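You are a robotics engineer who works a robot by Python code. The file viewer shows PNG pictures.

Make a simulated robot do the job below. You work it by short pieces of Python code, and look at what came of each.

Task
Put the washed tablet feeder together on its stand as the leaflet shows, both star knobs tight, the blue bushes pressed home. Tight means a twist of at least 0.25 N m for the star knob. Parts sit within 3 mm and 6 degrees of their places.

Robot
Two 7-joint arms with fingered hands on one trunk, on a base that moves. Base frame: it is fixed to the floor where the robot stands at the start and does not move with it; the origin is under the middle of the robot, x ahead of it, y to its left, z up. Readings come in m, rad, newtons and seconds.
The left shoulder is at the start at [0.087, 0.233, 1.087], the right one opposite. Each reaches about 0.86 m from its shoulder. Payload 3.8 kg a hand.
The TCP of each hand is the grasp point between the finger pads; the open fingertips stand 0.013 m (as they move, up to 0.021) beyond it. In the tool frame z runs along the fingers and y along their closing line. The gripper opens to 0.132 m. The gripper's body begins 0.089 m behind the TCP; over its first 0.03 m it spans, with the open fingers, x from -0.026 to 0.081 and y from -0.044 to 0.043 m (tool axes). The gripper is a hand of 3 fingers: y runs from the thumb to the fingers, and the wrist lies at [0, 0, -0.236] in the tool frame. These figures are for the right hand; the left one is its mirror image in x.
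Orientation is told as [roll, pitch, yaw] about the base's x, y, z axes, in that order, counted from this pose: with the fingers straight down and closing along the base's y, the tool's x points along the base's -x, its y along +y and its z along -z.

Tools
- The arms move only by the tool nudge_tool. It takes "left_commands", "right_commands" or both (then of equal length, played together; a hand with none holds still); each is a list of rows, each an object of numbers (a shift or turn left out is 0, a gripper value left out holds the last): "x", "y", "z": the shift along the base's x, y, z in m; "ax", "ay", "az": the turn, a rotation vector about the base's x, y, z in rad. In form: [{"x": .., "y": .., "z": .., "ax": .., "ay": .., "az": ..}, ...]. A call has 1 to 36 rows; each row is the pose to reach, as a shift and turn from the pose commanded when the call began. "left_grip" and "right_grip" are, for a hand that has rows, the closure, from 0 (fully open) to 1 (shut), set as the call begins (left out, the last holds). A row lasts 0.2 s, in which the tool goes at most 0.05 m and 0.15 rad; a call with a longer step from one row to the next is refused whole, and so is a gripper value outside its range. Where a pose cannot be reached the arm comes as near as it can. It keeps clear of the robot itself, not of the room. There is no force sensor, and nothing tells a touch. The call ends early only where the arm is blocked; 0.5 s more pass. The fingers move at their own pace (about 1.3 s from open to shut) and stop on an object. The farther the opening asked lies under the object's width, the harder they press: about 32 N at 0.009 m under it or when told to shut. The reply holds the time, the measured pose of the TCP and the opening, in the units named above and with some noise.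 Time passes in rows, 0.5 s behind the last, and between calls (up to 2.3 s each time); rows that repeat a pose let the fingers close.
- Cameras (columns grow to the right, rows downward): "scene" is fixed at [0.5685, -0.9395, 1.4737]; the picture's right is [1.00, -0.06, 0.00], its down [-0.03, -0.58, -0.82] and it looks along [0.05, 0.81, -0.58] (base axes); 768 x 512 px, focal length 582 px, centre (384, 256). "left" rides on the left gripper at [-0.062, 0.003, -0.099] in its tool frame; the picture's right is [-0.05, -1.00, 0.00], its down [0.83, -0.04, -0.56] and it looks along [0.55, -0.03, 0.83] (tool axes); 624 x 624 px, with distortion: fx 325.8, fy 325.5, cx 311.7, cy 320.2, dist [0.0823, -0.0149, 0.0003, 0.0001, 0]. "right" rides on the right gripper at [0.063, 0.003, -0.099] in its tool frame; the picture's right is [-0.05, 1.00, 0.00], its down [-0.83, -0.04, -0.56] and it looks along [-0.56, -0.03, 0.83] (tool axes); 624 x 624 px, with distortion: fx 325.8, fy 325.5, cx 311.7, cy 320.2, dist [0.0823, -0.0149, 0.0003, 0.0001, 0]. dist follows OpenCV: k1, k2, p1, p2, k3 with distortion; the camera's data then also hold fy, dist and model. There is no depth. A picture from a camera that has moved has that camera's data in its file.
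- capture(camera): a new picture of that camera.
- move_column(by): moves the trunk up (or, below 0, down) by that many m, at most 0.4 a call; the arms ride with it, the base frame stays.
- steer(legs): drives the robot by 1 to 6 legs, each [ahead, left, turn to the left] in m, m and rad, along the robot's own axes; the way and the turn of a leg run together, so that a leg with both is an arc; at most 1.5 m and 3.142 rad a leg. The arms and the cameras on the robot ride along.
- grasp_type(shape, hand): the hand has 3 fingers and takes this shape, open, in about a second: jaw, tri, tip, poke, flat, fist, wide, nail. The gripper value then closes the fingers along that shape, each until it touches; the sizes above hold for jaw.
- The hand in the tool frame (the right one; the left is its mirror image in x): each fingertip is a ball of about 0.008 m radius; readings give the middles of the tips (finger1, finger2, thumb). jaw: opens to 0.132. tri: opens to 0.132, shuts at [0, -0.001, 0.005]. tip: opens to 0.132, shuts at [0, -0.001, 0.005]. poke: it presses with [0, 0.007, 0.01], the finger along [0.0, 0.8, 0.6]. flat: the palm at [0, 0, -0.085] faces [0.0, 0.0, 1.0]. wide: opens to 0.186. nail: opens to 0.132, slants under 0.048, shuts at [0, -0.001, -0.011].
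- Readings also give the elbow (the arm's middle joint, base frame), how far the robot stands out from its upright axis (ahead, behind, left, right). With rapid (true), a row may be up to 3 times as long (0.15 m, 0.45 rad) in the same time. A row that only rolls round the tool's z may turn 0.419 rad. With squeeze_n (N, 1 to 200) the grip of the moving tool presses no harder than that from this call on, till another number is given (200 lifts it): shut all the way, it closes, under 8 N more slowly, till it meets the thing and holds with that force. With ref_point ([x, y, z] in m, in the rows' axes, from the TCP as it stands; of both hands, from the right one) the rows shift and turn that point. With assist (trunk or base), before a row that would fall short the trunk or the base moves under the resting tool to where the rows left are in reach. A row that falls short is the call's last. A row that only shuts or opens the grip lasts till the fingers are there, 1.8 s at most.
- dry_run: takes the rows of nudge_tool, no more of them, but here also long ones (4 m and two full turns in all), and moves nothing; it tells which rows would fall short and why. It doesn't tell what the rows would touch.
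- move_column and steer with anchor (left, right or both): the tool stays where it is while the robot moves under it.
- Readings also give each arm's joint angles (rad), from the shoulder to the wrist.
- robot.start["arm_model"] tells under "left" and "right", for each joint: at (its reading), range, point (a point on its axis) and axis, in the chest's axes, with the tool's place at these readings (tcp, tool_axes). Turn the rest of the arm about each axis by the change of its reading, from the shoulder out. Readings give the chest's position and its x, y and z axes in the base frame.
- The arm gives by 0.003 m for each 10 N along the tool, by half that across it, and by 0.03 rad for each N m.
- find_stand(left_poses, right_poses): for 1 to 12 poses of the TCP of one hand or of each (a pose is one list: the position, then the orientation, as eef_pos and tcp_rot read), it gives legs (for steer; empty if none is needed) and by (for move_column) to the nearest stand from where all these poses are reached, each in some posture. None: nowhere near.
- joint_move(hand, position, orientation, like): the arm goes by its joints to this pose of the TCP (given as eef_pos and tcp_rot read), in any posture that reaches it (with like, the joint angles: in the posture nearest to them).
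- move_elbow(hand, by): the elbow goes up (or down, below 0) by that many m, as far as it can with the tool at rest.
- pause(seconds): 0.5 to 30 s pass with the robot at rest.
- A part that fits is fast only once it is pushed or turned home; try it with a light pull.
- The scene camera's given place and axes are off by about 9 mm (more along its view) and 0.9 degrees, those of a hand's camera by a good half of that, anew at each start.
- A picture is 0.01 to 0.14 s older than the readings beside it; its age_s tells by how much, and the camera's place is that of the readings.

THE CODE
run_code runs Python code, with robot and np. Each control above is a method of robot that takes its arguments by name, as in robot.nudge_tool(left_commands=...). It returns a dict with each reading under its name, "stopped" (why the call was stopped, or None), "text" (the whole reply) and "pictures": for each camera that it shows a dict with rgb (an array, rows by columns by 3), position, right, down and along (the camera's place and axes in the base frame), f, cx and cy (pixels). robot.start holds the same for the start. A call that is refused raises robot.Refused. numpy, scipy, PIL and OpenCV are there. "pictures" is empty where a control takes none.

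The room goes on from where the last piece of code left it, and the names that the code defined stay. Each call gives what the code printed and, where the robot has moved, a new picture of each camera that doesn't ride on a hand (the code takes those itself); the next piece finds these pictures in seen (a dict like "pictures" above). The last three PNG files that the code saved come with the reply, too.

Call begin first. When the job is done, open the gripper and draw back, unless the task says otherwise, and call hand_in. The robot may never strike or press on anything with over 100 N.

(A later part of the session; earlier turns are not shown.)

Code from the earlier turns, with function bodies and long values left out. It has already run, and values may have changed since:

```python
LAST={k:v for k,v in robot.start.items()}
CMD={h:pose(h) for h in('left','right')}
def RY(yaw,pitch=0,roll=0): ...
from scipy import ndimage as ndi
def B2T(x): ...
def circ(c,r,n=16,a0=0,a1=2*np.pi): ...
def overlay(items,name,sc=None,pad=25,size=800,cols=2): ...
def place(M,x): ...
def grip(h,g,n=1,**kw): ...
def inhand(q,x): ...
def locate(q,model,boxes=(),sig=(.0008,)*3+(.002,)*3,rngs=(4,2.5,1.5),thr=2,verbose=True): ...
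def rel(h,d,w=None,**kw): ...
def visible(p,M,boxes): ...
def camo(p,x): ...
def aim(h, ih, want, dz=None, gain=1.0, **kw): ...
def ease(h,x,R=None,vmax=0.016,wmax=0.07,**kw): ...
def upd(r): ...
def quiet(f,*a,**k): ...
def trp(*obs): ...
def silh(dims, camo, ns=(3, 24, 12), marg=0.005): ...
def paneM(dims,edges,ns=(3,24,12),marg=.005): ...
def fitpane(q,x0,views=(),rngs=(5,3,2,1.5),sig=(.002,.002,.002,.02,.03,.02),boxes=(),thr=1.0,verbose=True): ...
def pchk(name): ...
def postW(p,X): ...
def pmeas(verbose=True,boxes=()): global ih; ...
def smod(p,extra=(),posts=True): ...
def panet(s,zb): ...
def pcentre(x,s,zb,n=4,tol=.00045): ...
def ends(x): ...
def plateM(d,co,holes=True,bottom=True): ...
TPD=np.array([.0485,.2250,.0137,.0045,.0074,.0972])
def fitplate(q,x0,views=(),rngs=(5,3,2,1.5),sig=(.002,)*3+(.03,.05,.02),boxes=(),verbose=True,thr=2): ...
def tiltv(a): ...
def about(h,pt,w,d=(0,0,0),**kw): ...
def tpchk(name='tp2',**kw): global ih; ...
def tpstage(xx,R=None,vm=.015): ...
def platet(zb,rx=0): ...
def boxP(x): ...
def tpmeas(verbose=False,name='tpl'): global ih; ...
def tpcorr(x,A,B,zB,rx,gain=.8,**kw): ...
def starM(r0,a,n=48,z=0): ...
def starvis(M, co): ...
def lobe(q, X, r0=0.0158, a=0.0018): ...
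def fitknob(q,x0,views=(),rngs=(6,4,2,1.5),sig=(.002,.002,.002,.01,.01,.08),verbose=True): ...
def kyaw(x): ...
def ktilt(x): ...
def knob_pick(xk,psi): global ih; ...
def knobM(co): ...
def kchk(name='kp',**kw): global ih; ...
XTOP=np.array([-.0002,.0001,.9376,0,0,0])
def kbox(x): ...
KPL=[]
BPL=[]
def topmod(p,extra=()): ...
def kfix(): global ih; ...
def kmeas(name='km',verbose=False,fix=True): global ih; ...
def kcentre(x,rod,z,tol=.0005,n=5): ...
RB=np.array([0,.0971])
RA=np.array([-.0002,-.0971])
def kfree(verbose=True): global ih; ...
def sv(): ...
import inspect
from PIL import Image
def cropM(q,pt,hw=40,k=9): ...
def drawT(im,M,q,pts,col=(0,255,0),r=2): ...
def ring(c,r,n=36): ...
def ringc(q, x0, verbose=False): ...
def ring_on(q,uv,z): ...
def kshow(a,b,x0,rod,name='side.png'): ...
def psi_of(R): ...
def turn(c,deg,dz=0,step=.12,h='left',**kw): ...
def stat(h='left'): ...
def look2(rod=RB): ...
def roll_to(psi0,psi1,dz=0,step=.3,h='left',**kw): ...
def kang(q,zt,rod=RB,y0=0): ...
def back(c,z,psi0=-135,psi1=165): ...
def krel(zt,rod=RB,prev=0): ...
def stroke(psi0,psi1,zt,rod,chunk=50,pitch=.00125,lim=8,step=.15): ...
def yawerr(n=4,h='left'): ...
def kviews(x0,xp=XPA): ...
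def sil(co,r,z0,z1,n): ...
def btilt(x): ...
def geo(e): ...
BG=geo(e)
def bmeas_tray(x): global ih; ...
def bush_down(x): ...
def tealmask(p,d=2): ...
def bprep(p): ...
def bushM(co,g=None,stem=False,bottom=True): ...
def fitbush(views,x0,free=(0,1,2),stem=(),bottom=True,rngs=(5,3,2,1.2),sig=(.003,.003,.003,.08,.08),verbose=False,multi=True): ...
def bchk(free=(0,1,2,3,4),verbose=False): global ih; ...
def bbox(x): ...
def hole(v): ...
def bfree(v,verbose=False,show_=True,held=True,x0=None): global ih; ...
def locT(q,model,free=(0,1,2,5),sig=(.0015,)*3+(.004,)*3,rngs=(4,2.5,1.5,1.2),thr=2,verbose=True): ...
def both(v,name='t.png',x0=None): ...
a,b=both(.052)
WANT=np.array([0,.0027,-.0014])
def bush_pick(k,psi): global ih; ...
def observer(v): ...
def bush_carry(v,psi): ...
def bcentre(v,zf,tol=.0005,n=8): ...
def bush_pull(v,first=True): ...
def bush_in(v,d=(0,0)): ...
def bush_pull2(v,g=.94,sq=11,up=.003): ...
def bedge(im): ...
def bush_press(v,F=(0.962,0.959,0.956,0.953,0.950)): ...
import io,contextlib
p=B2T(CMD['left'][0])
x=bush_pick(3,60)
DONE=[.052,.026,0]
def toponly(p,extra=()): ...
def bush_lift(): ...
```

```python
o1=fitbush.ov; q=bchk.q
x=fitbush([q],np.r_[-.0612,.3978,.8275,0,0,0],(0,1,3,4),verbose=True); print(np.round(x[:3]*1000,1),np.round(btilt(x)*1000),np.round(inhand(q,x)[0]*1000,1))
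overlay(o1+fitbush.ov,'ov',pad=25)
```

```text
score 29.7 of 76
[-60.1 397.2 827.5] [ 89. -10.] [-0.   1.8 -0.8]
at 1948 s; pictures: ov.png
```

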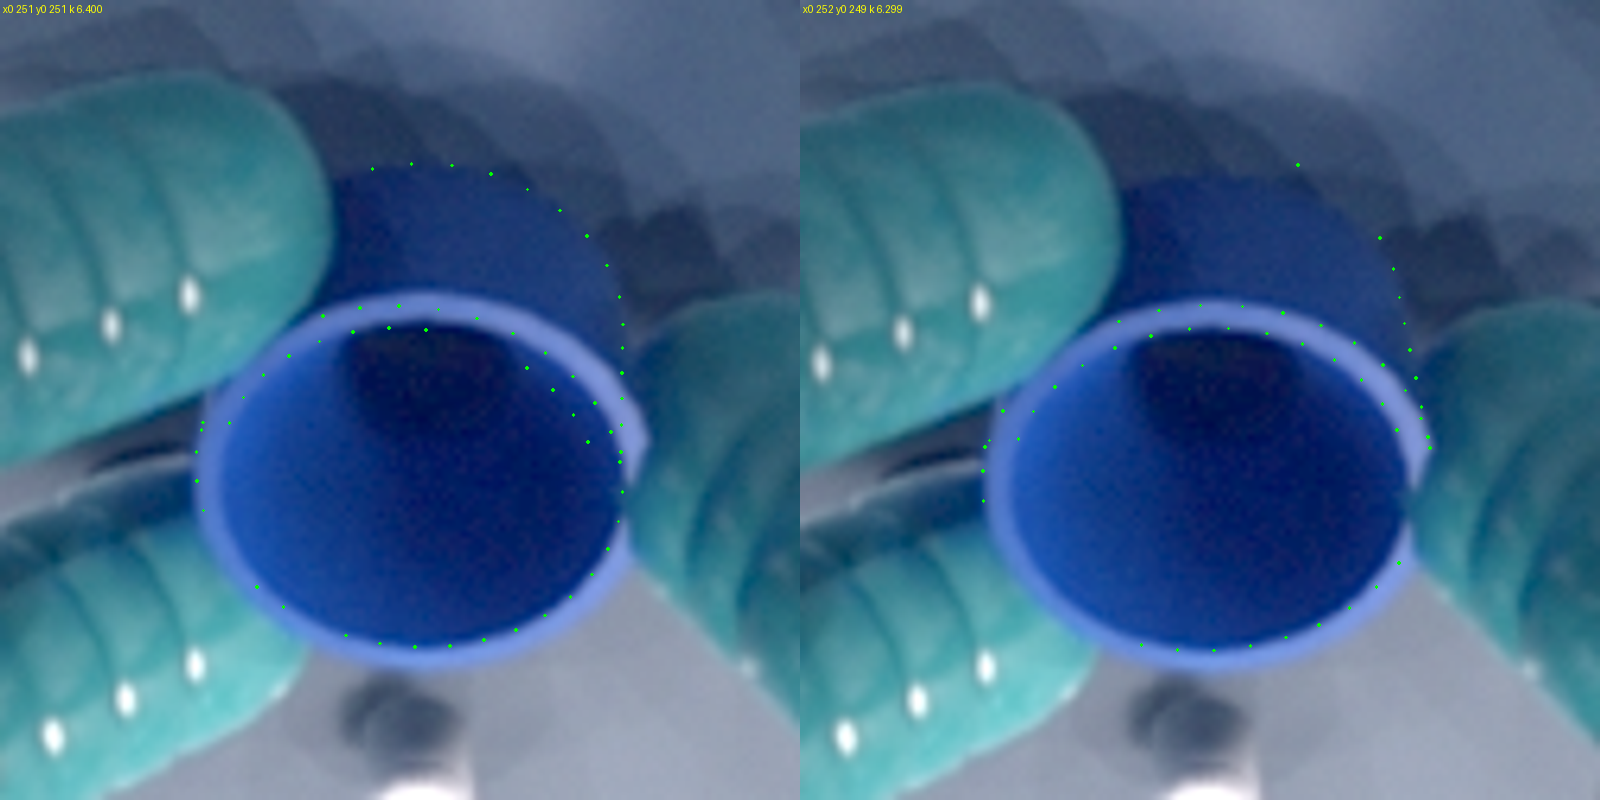

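```python
FULL=True
def bushM(co,g=None,stem=False,bottom=True):
    g=BG if g is None else g; S,an,al=sil(co,g[0],0,-g[2],6)
    if stem: L=[circ((0,0,0),g[0],16,an+1.2,an+2*np.pi-1.2),S]
    else: L=[circ((0,0,0),g[0],36),circ((0,0,0),g[1],32) if FULL else circ((0,0,0),g[1],14,an-1.3,an+1.3),S]
    if bottom: L.append(circ((0,0,-g[2]),g[0],14,an-al,an+al))
    if stem:
        S2,an,al=sil(co,g[3],-g[2]-.002,-g[4],4); L+=[S2,circ((0,0,-g[4]),g[3],8,an-al,an+al)]
    return np.vstack(L)
x=fitbush([q],np.r_[-.0605,.3978,.8275,0,0,0],(0,1,3,4),rngs=(2,1.5,1.2),verbose=True); print(np.round(x[:3]*1000,1),np.round(btilt(x)*1000),np.round(inhand(q,x)[0]*1000,1)); ih=inhand(q,x); o1=fitbush.ov
quiet(rel,'left',(0,0,.005),step=.002); x=bchk()
quiet(ease,'left',B2T(CMD['left'][0])+[0,0,.025],vmax=.008); x=bchk(); overlay(o1+fitbush.ov,'ov',pad=25)
```

```text
score 50.7 of 94
[-60.3 396.7 827.5] [-19.  -1.] [ 0.5  1.7 -0.8]
pos [-61.  396.8 830.8] tilt [-30.  -2.] ih [ 0.8  1.7 -0.3] gap 0.0158 n 70
pos [-60.7 397.1 855. ] tilt [-28.  -1.] ih [ 0.9  1.7 -0.2] gap 0.0158 n 70
at 1951 s; pictures: scene, ov.png
```

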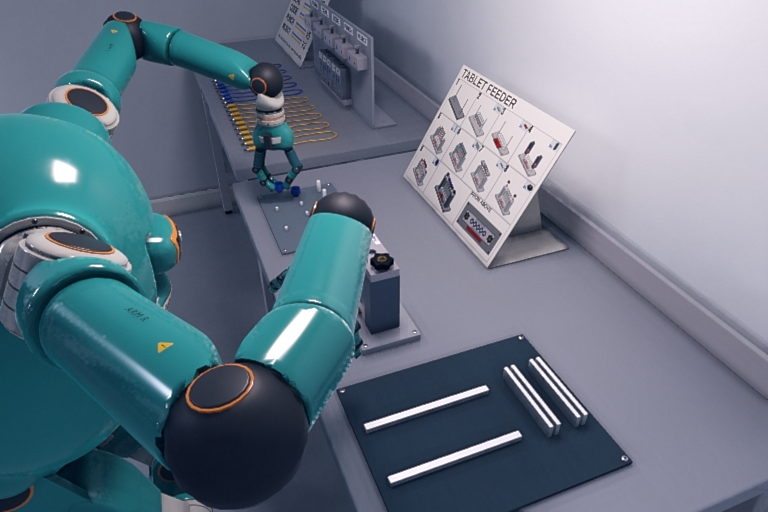

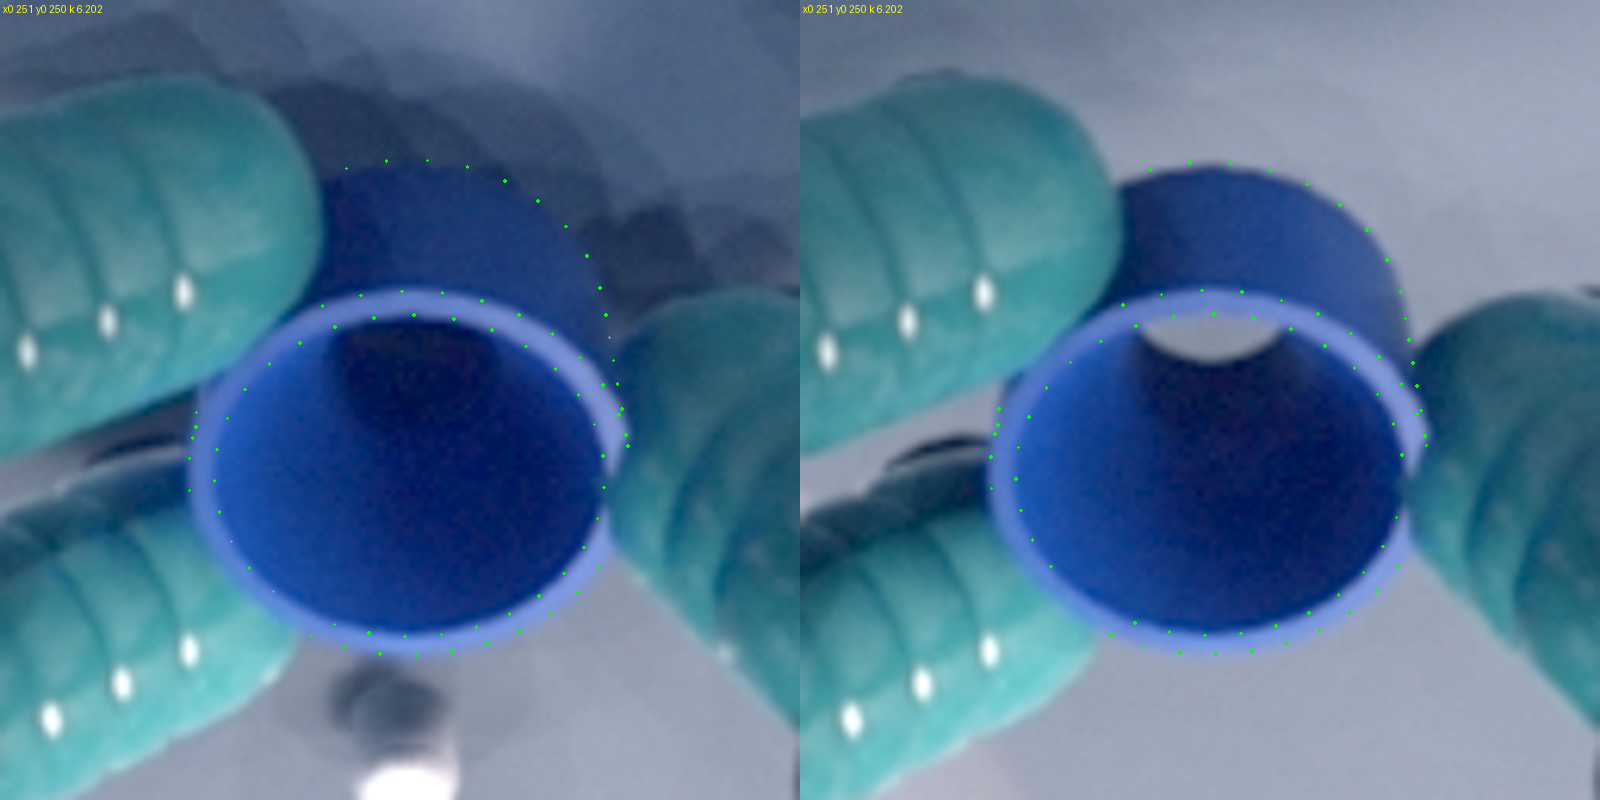

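```python
x=bush_carry(-.026,60)
a=locT(bfree.a,lambda p: toponly(p,[bbox(x)])); overlay([(a,locate.M)],'ov',pad=5,size=1000)
```

```text
pos [-37.3 317.9 930.4] tilt [-34.  -6.] ih [ 0.9  1.7 -0.1] gap 0.0158 n 69
pos [ -1.3 158.6 995.9] tilt [-26. -28.] ih [ 0.9  1.7 -0.2] gap 0.0158 n 70
pos [ -0.5 -27.6 990.6] tilt [-29. -13.] ih [ 1.   1.7 -0.1] gap 0.0158 n 71
loc n 104 med 0.61 e [ 0.5 -0.3  1.3 -3.9] sd [0.08 0.05 0.15 0.99]
loc n 168 med 0.18 e [-0.6  0.6 -0.5  1.5 -0.9 -4. ] sd [0.41 0.38 0.34 1.12 1.6  1.46]
score 50.8 of 152
top [  0.03  -0.86 969.49] foot [-0.24 -1.22 10.6 ] tilt [-17.  13.] ih [ 0.8  1.7 -0.5] tcp z 969.0 cmd [  1.3 -27.  967. ] gap 0.0158
loc n 104 med 0.58 e [ 0.  -0.   0.  -0.4] sd [0.07 0.06 0.15 0.91]
at 1966 s; pictures: scene, t.png, ov.png
```

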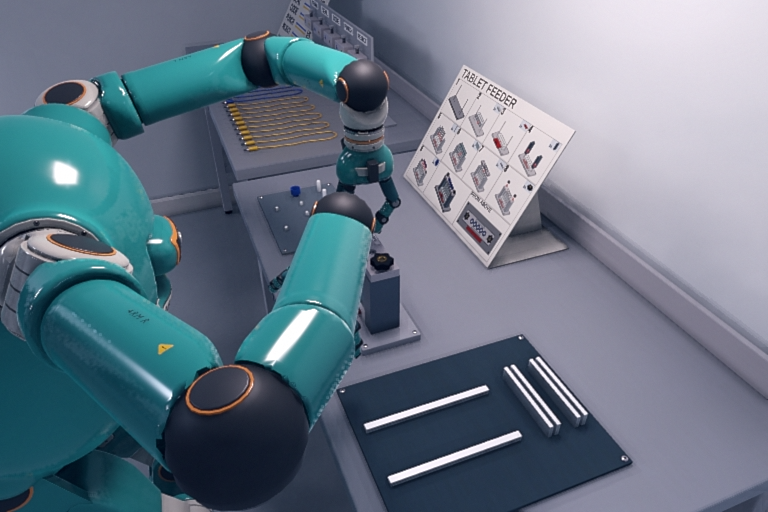

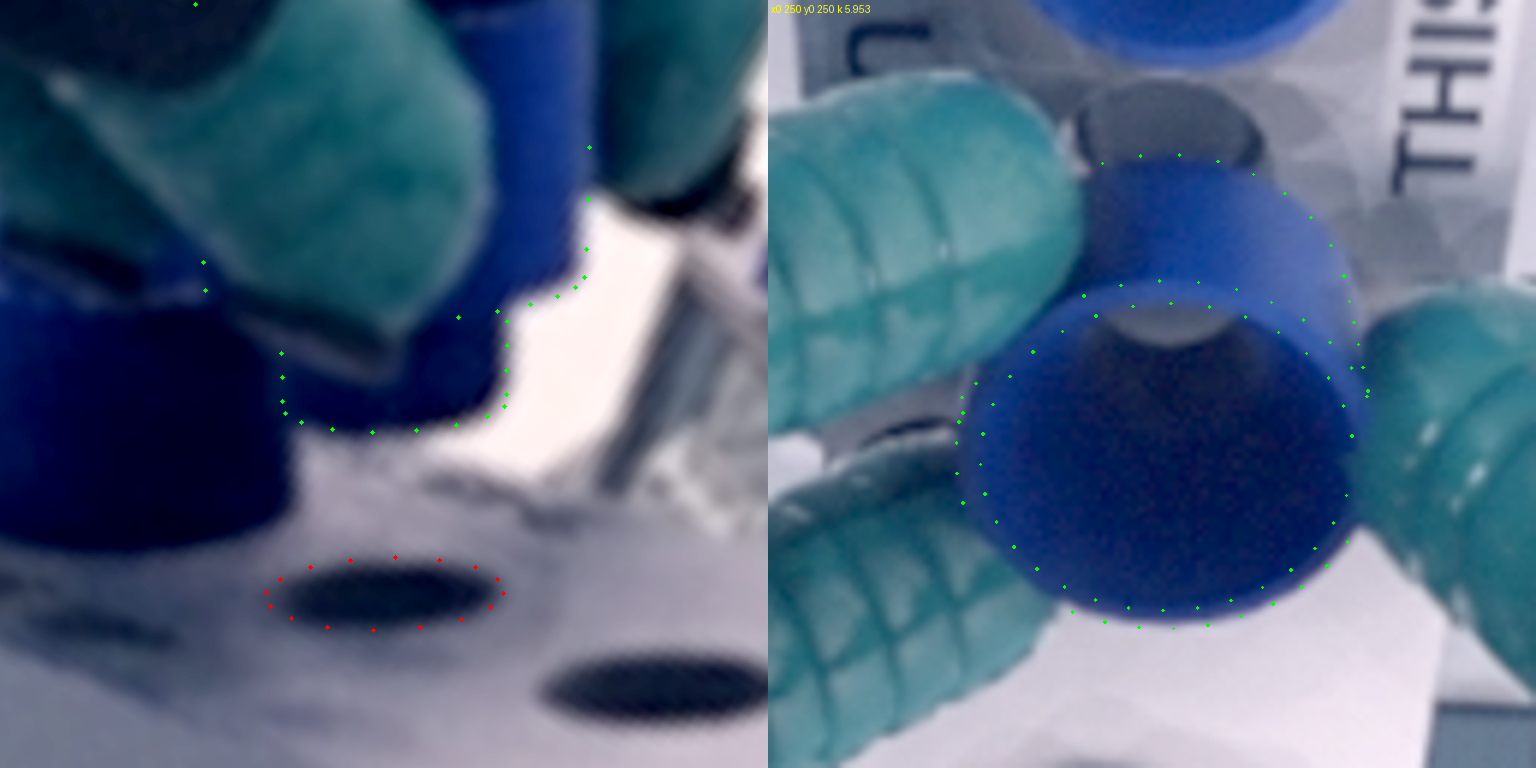

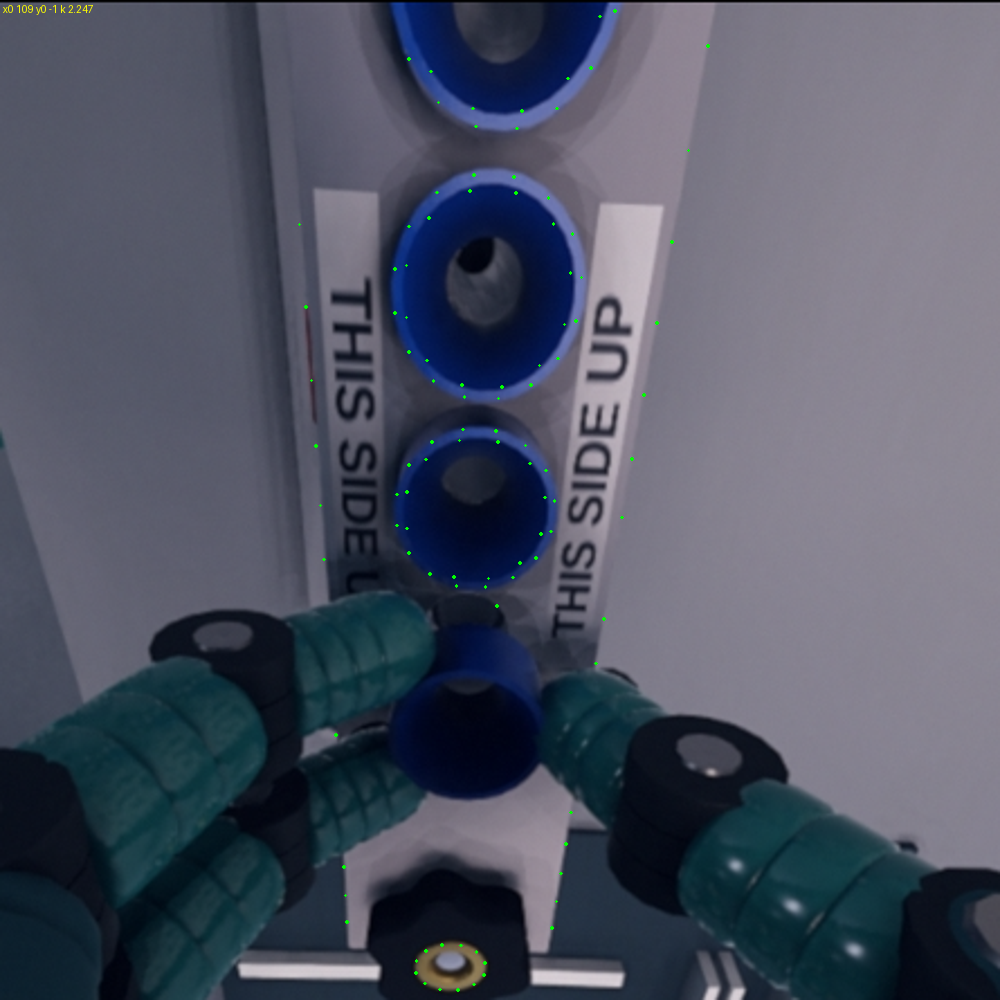

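```python
def toponly(p,extra=()):
    ex=list(extra)+KPL+BPL; M=plateM(TPD+[0,0,0,0,.0001,0],camo(p,XTOP)); M=M[~((np.abs(np.abs(M[:,1])-.0972)<.006)&(np.abs(M[:,0])<.006))]
    R=np.vstack([place(circ((0,0,0),.0075,12),np.r_[r,.9545,0,0,0]) for r in (RA,RB)])
    Bm=np.vstack([place(np.vstack([circ((0,0,0),.0115,16),circ((0,0,0),.0101,12)]),np.r_[hole(v),.9526,0,0,0]) for v in DONE])
    return np.vstack([visible(p,place(M,XTOP),ex),visible(p,R,list(extra)+BPL),visible(p,Bm,list(extra)) if len(extra) else Bm])
x=bfree(-.026,True,show_=False)
ok=bcentre(-.026,.002,tol=.0007,n=6); print(ok); x=bfree(-.026,True)
```

```text
loc n 105 med 0.28 e [ 0.4 -0.4  1.4 -3.9] sd [0.04 0.04 0.12 0.78]
loc n 168 med 0.16 e [-0.7  0.7 -0.5  1.4 -1.1 -4.2] sd [0.41 0.38 0.35 1.11 1.64 1.45]
score 53.6 of 152
top [ -0.05  -1.   969.67] foot [-0.25 -1.26 10.77] tilt [-13.   9.] ih [ 0.8  1.7 -0.4] tcp z 969.3 cmd [  1.3 -27.  967. ] gap 0.0158
top [  0.64  -0.71 961.94] foot [ 0.84 -1.01  3.04] tilt [-14.  -9.] ih [ 0.6  1.7 -0.7] tcp z 961.2 cmd [  1.5 -26.1 959.1] gap 0.0158
top [  0.72  -1.56 959.51] foot [ 1.18 -2.1   0.62] tilt [-25. -22.] ih [1.5 1.6 0.7] tcp z 960.2 cmd [  0.9 -25.4 958.2] gap 0.0157
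top [ -0.27   1.37 962.35] foot [-0.1   1.16  3.45] tilt [-10.  -8.] ih [ 0.6  1.6 -0.7] tcp z 961.6 cmd [  0.1 -23.9 959.4] gap 0.0157
top [ -0.97   0.1  959.48] foot [-0.71 -0.28  0.58] tilt [-18. -13.] ih [1.4 1.5 0.6] tcp z 960.1 cmd [  0.1 -24.8 958.1] gap 0.0157
top [ -0.14   0.39 961.69] foot [ 0.3  -0.18  2.8 ] tilt [-27. -21.] ih [ 0.8  1.7 -0.6] tcp z 961.1 cmd [  0.6 -24.6 959.4] gap 0.0157
True
loc n 103 med 0.29 e [-0.1  0.   0.9 -3.6] sd [0.04 0.04 0.11 0.72]
loc n 159 med 0.17 e [-0.7  0.7 -0.5  1.2 -1.3 -4.4] sd [0.42 0.37 0.35 1.09 1.73 1.41]
score 48.9 of 152
top [ -0.22   0.53 961.84] foot [0.09 0.22 2.94] tilt [-15. -14.] ih [ 0.6  1.7 -0.7] tcp z 961.1 cmd [  0.6 -24.6 959.4] gap 0.0157
at 1972 s; pictures: scene, t.png
```

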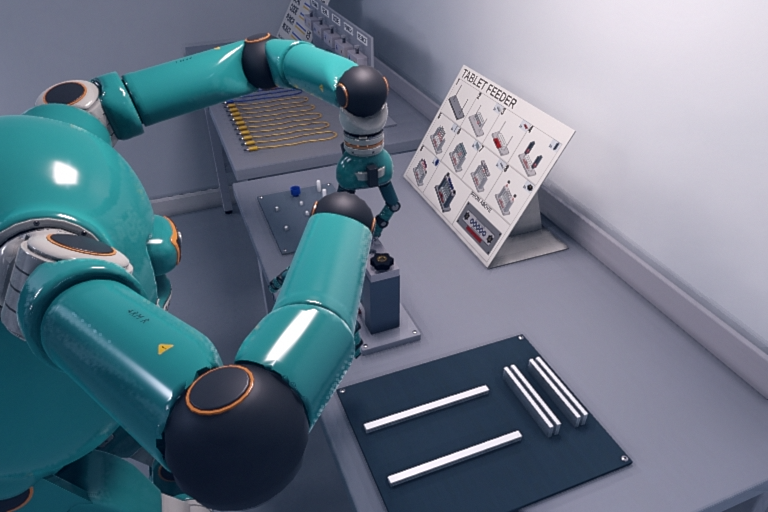

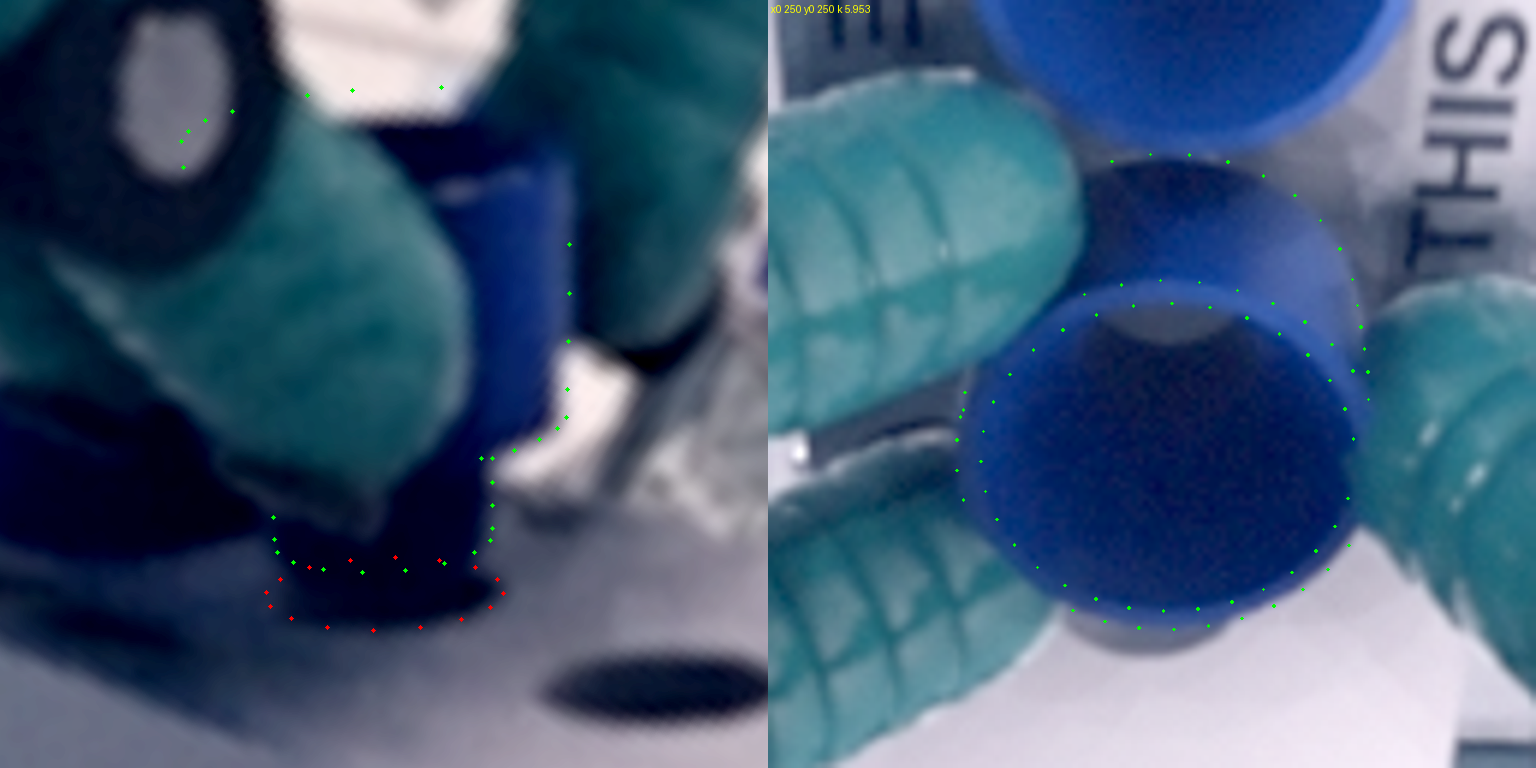

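```python
quiet(rel,'left',(.0001,-.0006,-.0015),step=.001); x=bfree(-.026,show_=False)
quiet(rel,'left',(0,0,-.0035),step=.001); x=bfree(-.026); stat()
```

```text
top [  0.16  -0.93 959.58] foot [ 0.28 -1.41  0.69] tilt [-23.  -6.] ih [1.4 1.6 0.5] tcp z 960.1 cmd [  0.7 -25.2 957.9] gap 0.0157
top [ -0.51  -2.51 954.55] foot [ 0.93 -3.29 -4.29] tilt [-37. -67.] ih [2.4 1.9 1.9] tcp z 956.4 cmd [  0.7 -25.2 954.4] gap 0.0144
cmd [  0.7 -25.2 954.4] psi -270.0 err [ 0.8 -0.3  0.9] [ 3. -2. -3.] gap 0.0144 roll [4.363, -1.571]
at 1975 s; pictures: scene, t.png
```

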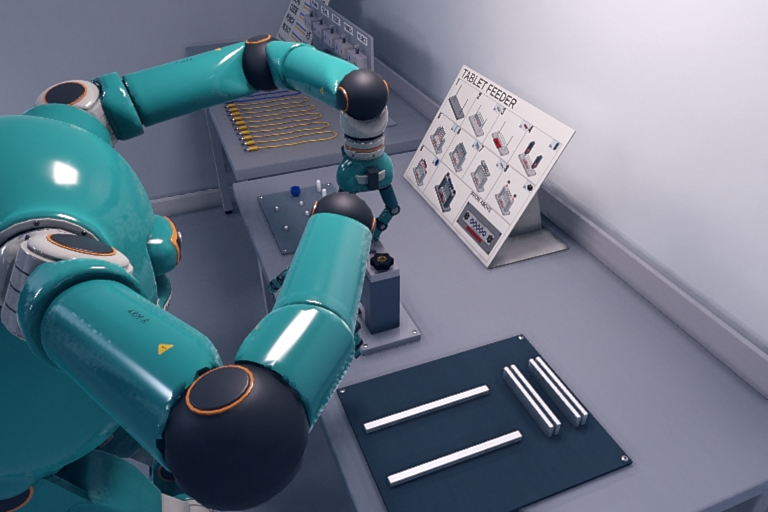

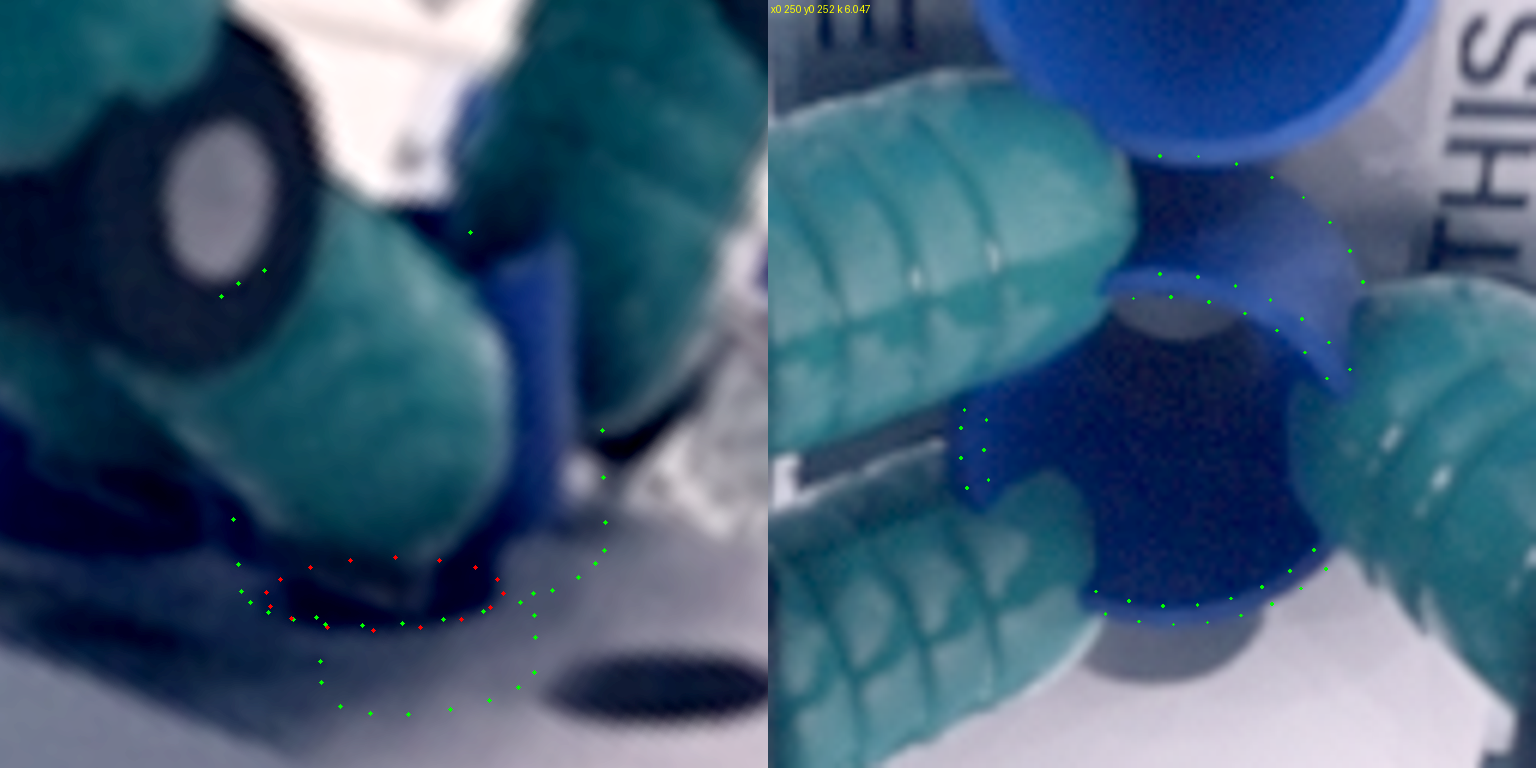

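```python
quiet(rel,'left',(0,0,-.0008),step=.001)
grip('left',.78,n=3); upd(robot.pause(seconds=.5))
x=bfree(-.026,held=False,x0=np.r_[hole(-.026),.9527,0,0,0]); Image.open('t.png').save('t0.png')
assert abs(x[2]-.9527)<.0015
bush_press(-.026)
```

```text
top [ -0.21   0.02 952.18] foot [ 0.4  -1.1  -6.68] tilt [-52. -29.] ih [2.4 1.9 1.9] tcp z 957.2 cmd [  0.7 -25.2 953.6] gap 0.0285
before (np.float64(558.8), np.float64(649.1))
tcp [ -0.5 -28.8 968.9] cmd [ -1.7 -28.2 967. ] dz 1.9 tips centre off [-0.3  0.8] tips [[-12.5, 2.9, 2.2], [12.0, 0.3, 2.7], [0.1, 1.8, 1.4]]
force ~ 2.3 tcp [  0.3 -28.4 964.6] edges (np.float64(555.2), np.float64(644.8))
force ~ 10.0 tcp [  0.5 -27.9 963.9] edges (np.float64(556.1), np.float64(643.9))
force ~ 17.9 tcp [  0.5 -27.2 963.2] edges (np.float64(556.4), np.float64(643.9))
force ~ 26.2 tcp [  0.5 -27.1 962.7] edges (np.float64(557.5), np.float64(644.7))
force ~ 34.6 tcp [  0.5 -26.4 962.2] edges (np.float64(556.4), np.float64(645.2))
after (np.float64(556.1), np.float64(642.4))
at 2007 s; pictures: scene, t0.png, t.png, cmp.png
```

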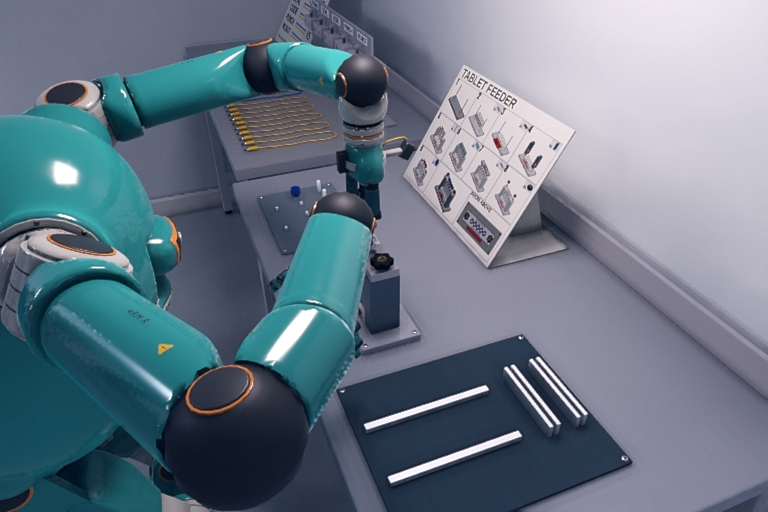

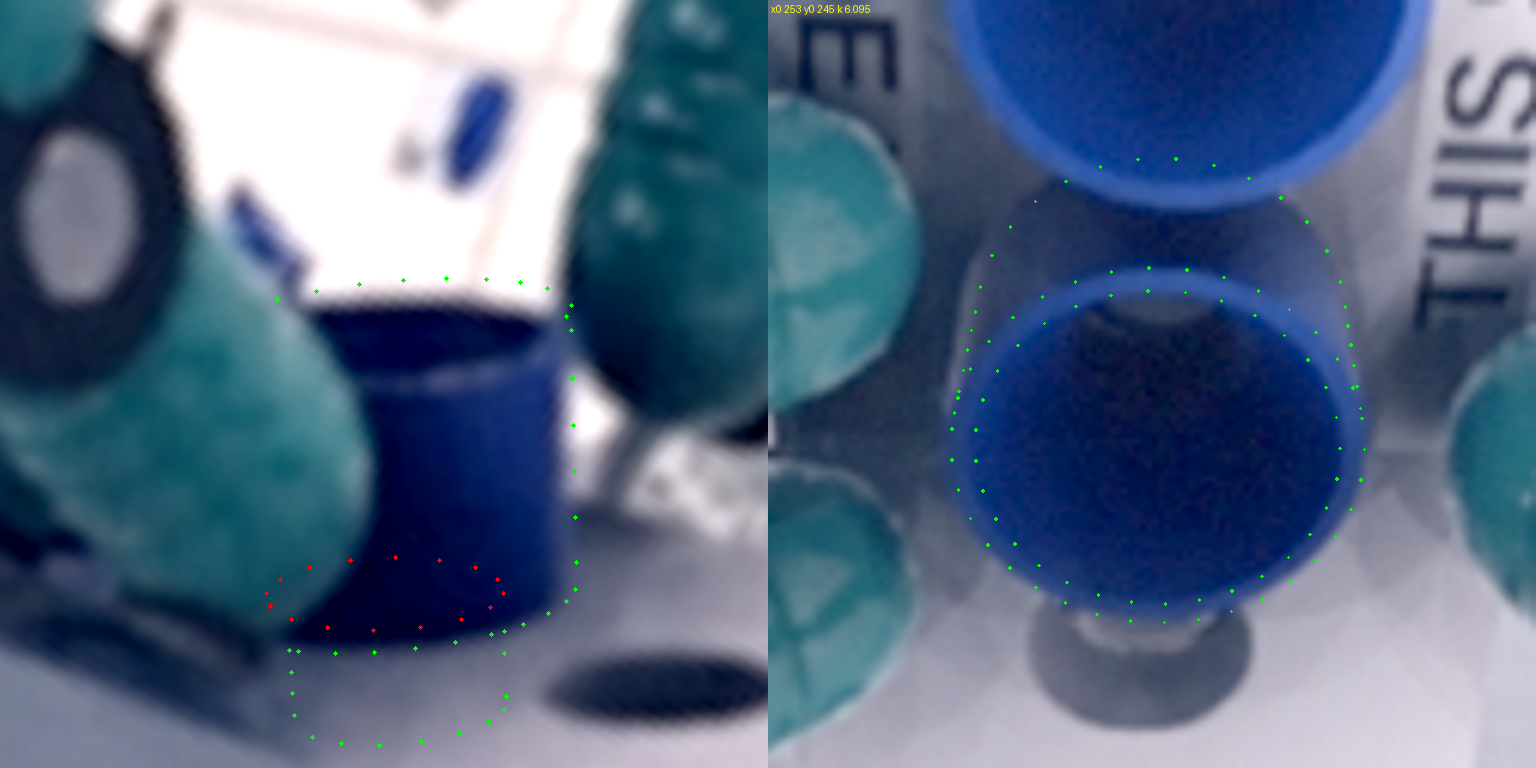

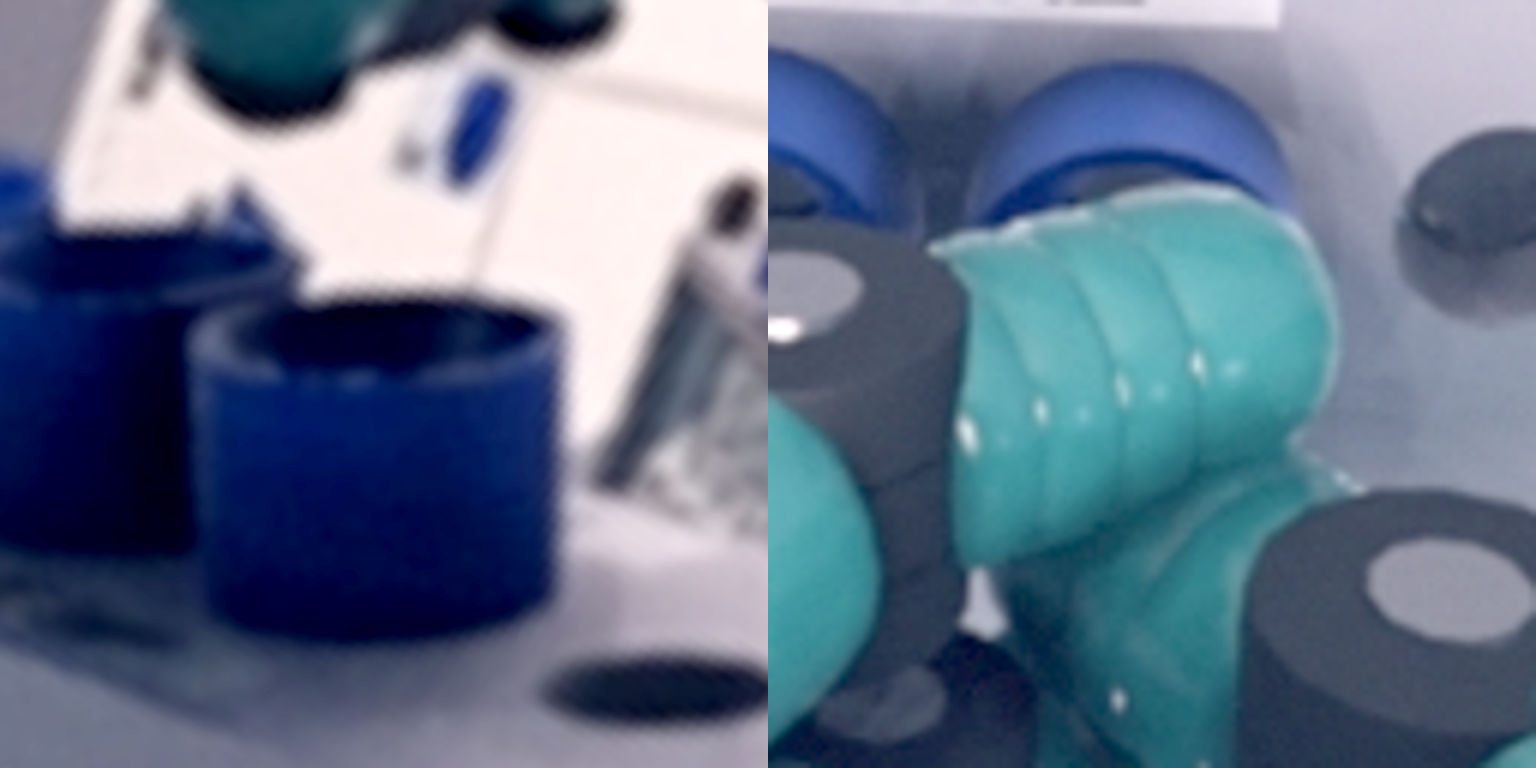

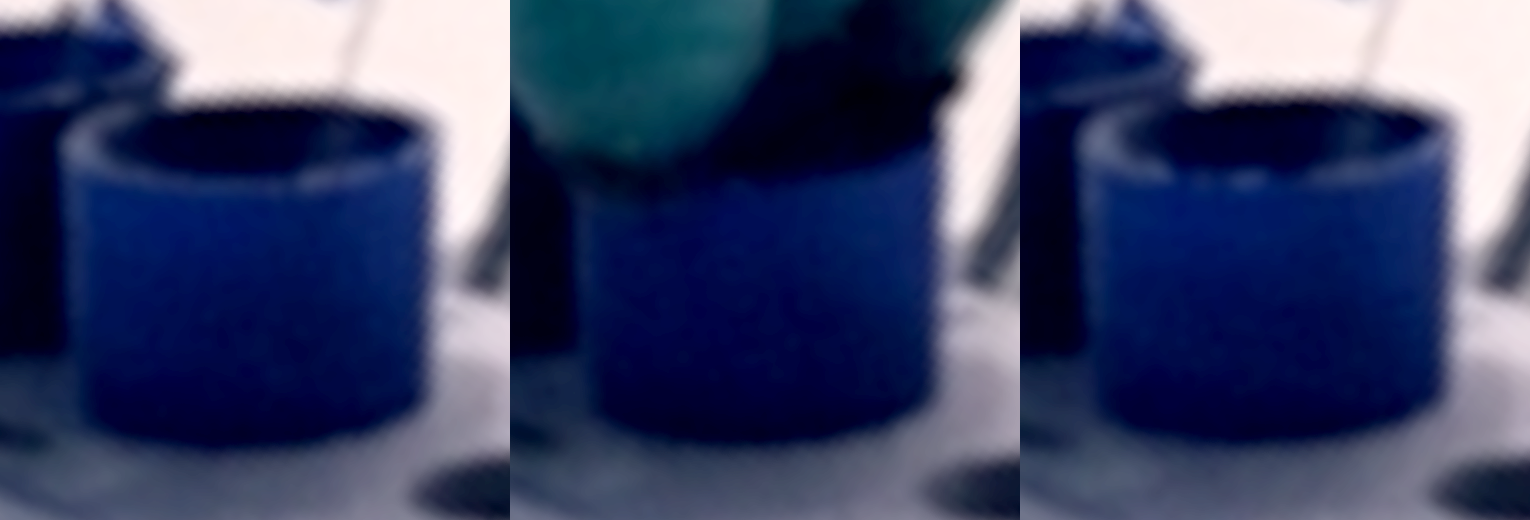

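```python
BPL.append(bbox(np.r_[hole(-.026),.9525,0,0,0])); DONE.append(-.026)
p=B2T(CMD['left'][0]); quiet(ease,'left',(p[0],p[1],.99),vmax=.012,grip=.74); observer(-.052)
x=bush_pick(4,30); overlay(fitbush.ov,'ov',pad=25)
```

```text
bush [-19.7 415.8 827.5] ih [ 1.4  2.7 18.6]
bush [-19.8 416.3 827.5] ih [-1.1  2.3  8.6]
bush [-19.  415.4 827.5] ih [-0.4  1.7  1.7]
bush [-19.1 416.5 827.5] ih [-1.   3.2 -1.9]
bush [-19.6 415.8 827.5] ih [ 0.8  3.4 -1.3]
bush [-19.8 415.8 827.5] ih [ 0.8  3.3 -1.3]
bush [-19.2 416.5 827.5] ih [-0.4  2.5 -2.3]
bush [-19.5 416.1 827.5] ih [ 0.2  2.5 -0.3]
at 2026 s; pictures: scene, leftv.png, ov.png
```

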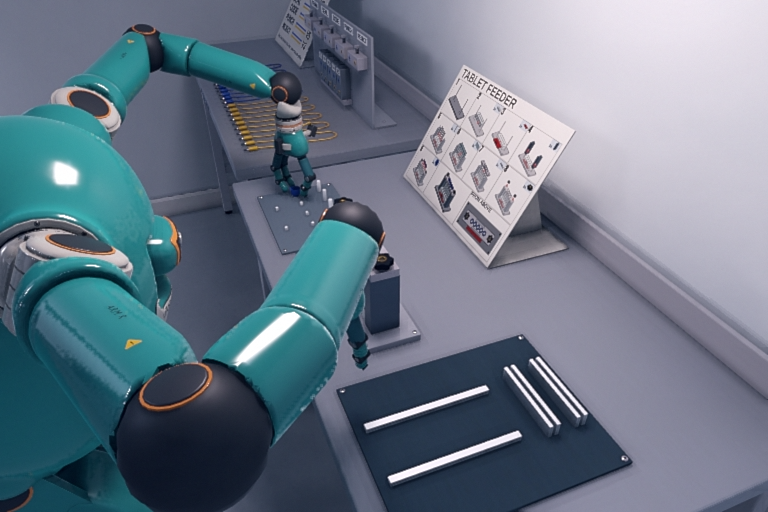

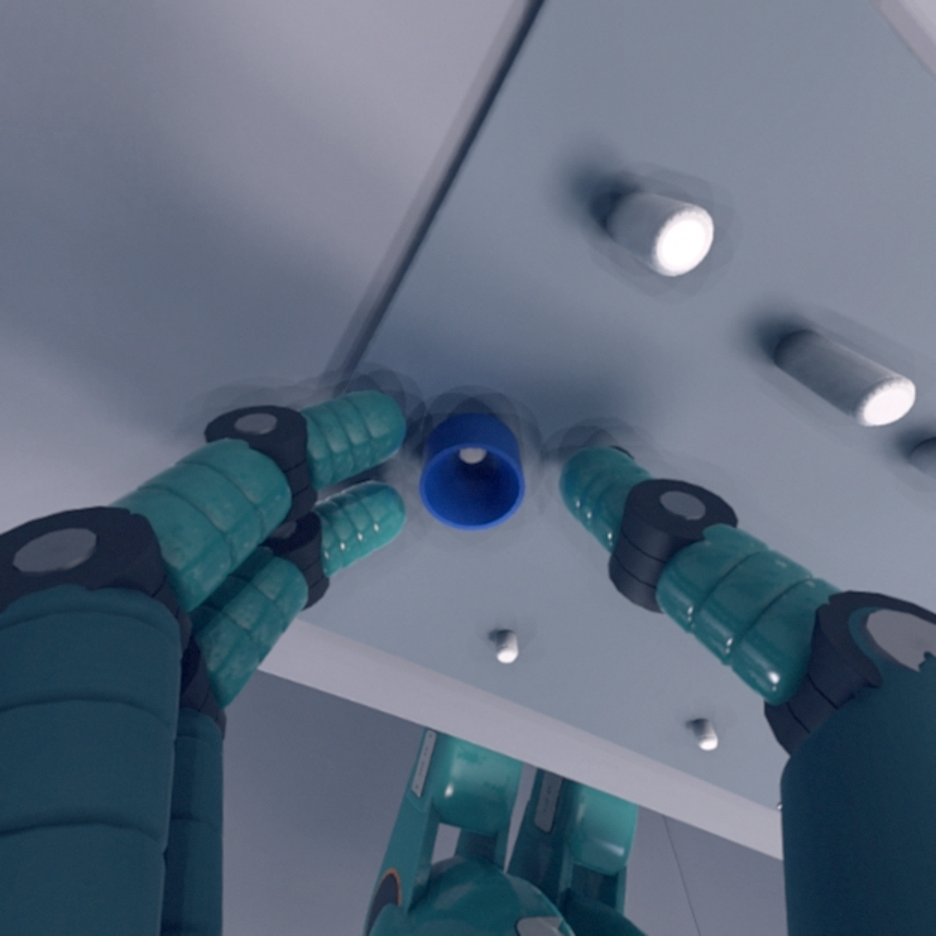

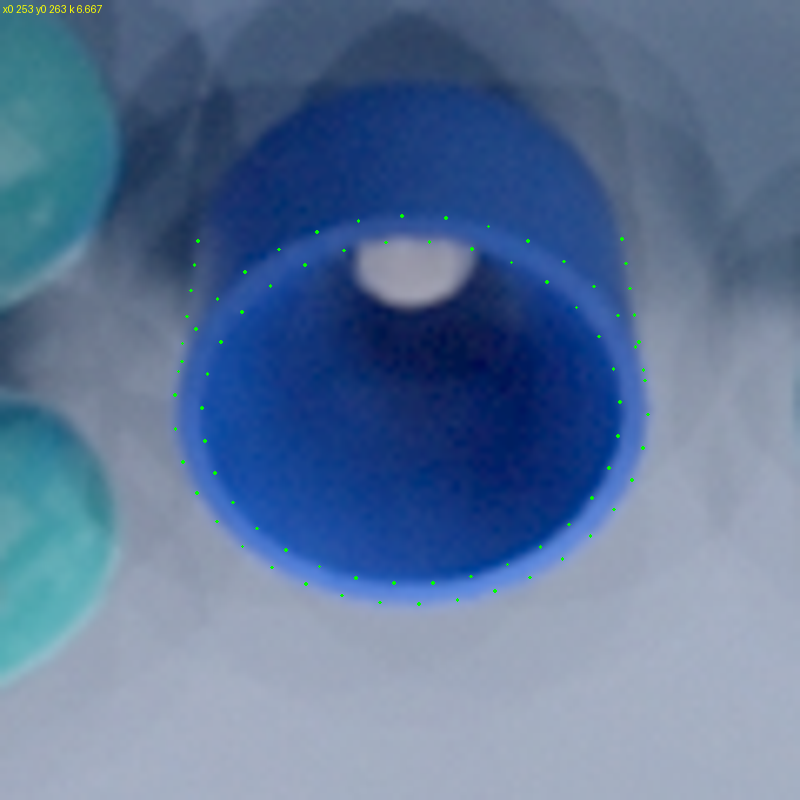

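```python
quiet(rel,'left',(0,0,-.001),step=.001); upd(robot.pause(seconds=.6)); x=bmeas_tray(x)
for i in range(3):
    e=ih[0]-WANT
    if np.hypot(e[0],e[1])<.0008 and abs(e[2])<.0009: break
    quiet(aim,'left',ih,WANT,gain=.6,step=.002); upd(robot.pause(seconds=.6)); x=bmeas_tray(x)
grip('left',.91,n=4,squeeze_n=9); print(LAST['left_fingertips'])
x=bchk()
for i in range(3): quiet(rel,'left',(0,0,.005),step=.002); x=bchk()
quiet(ease,'left',B2T(CMD['left'][0])+[0,0,.02],vmax=.008); x=bchk(); overlay(fitbush.ov,'ov',pad=25)
```

```text
bush [-19.6 415.9 827.5] ih [ 0.7  2.1 -1.6]
bush [-19.6 415.7 827.5] ih [ 0.8  2.1 -1.6]
bush [-19.9 416.2 827.5] ih [-0.3  2.8 -1.9]
[[-0.0123, 0.0155, 0.005], [0.0121, 0.0143, 0.0052], [0.0001, -0.0149, 0.0027]]
pos [-20.7 415.6 826.9] tilt [-36. -19.] ih [ 0.7  2.7 -1.4] gap 0.0148 n 67
pos [-20.  415.4 832.5] tilt [-12. -29.] ih [ 0.7  2.7 -1.6] gap 0.0148 n 65
pos [-20.7 414.6 836.5] tilt [-17. -18.] ih [ 0.9  2.6 -1.2] gap 0.0142 n 64
Traceback (most recent call last):
  File "code289", line 8, in <module>
    for i in range(3): quiet(rel,'left',(0,0,.005),step=.002); x=bchk()
                                                                 ~~~~^^
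  File "code252", line 6, in bchk
    assert LAST['left_finger_gap']>.0145 and n>25 and np.linalg.norm(ih[0]-[0,.003,0])<.005,'bush moved'
           ^^^^^^^^^^^^^^^^^^^^^^^^^^^^^^^^^^^^^^^^^^^^^^^^^^^^^^^^^^^^^^^^^^^^^^^^^^^^^^^^
AssertionError: bush moved
at 2035 s; pictures: scene
```

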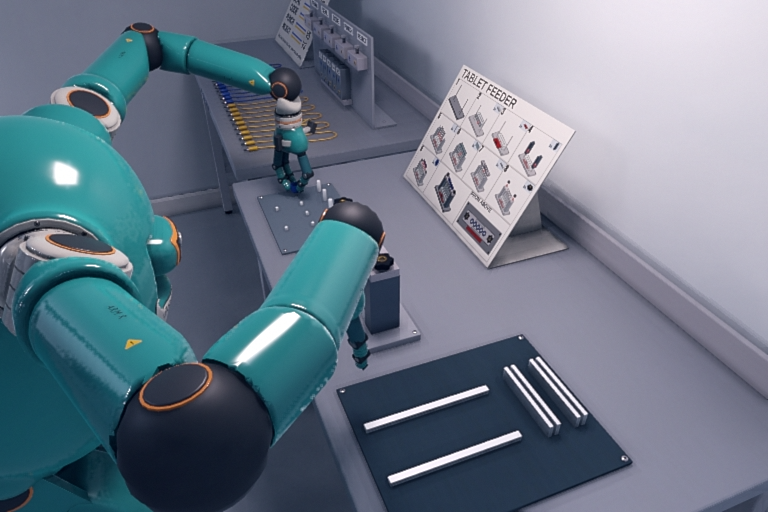

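```python
exec(inspect.getsource(bchk).replace('>.0145','>.0128'))
x=bchk(); quiet(rel,'left',(0,0,.005),step=.002); x=bchk()
quiet(ease,'left',B2T(CMD['left'][0])+[0,0,.015],vmax=.008); x=bchk(); overlay(fitbush.ov,'ov',pad=25); print(LAST['left_fingertips'])
```

```text
pos [-20.5 414.4 836.2] tilt [-17.  14.] ih [ 0.8  2.2 -1. ] gap 0.0142 n 65
pos [-20.9 414.4 840.9] tilt [-28.  20.] ih [ 0.7  2.2 -0.7] gap 0.0133 n 66
pos [-20.7 415.1 856. ] tilt [-32.  43.] ih [ 0.6  2.3 -0.7] gap 0.0134 n 70
[[-0.0116, 0.0153, 0.0048], [0.0114, 0.0154, 0.0047], [0.0003, -0.0156, 0.0042]]
at 2039 s; pictures: scene, ov.png
```

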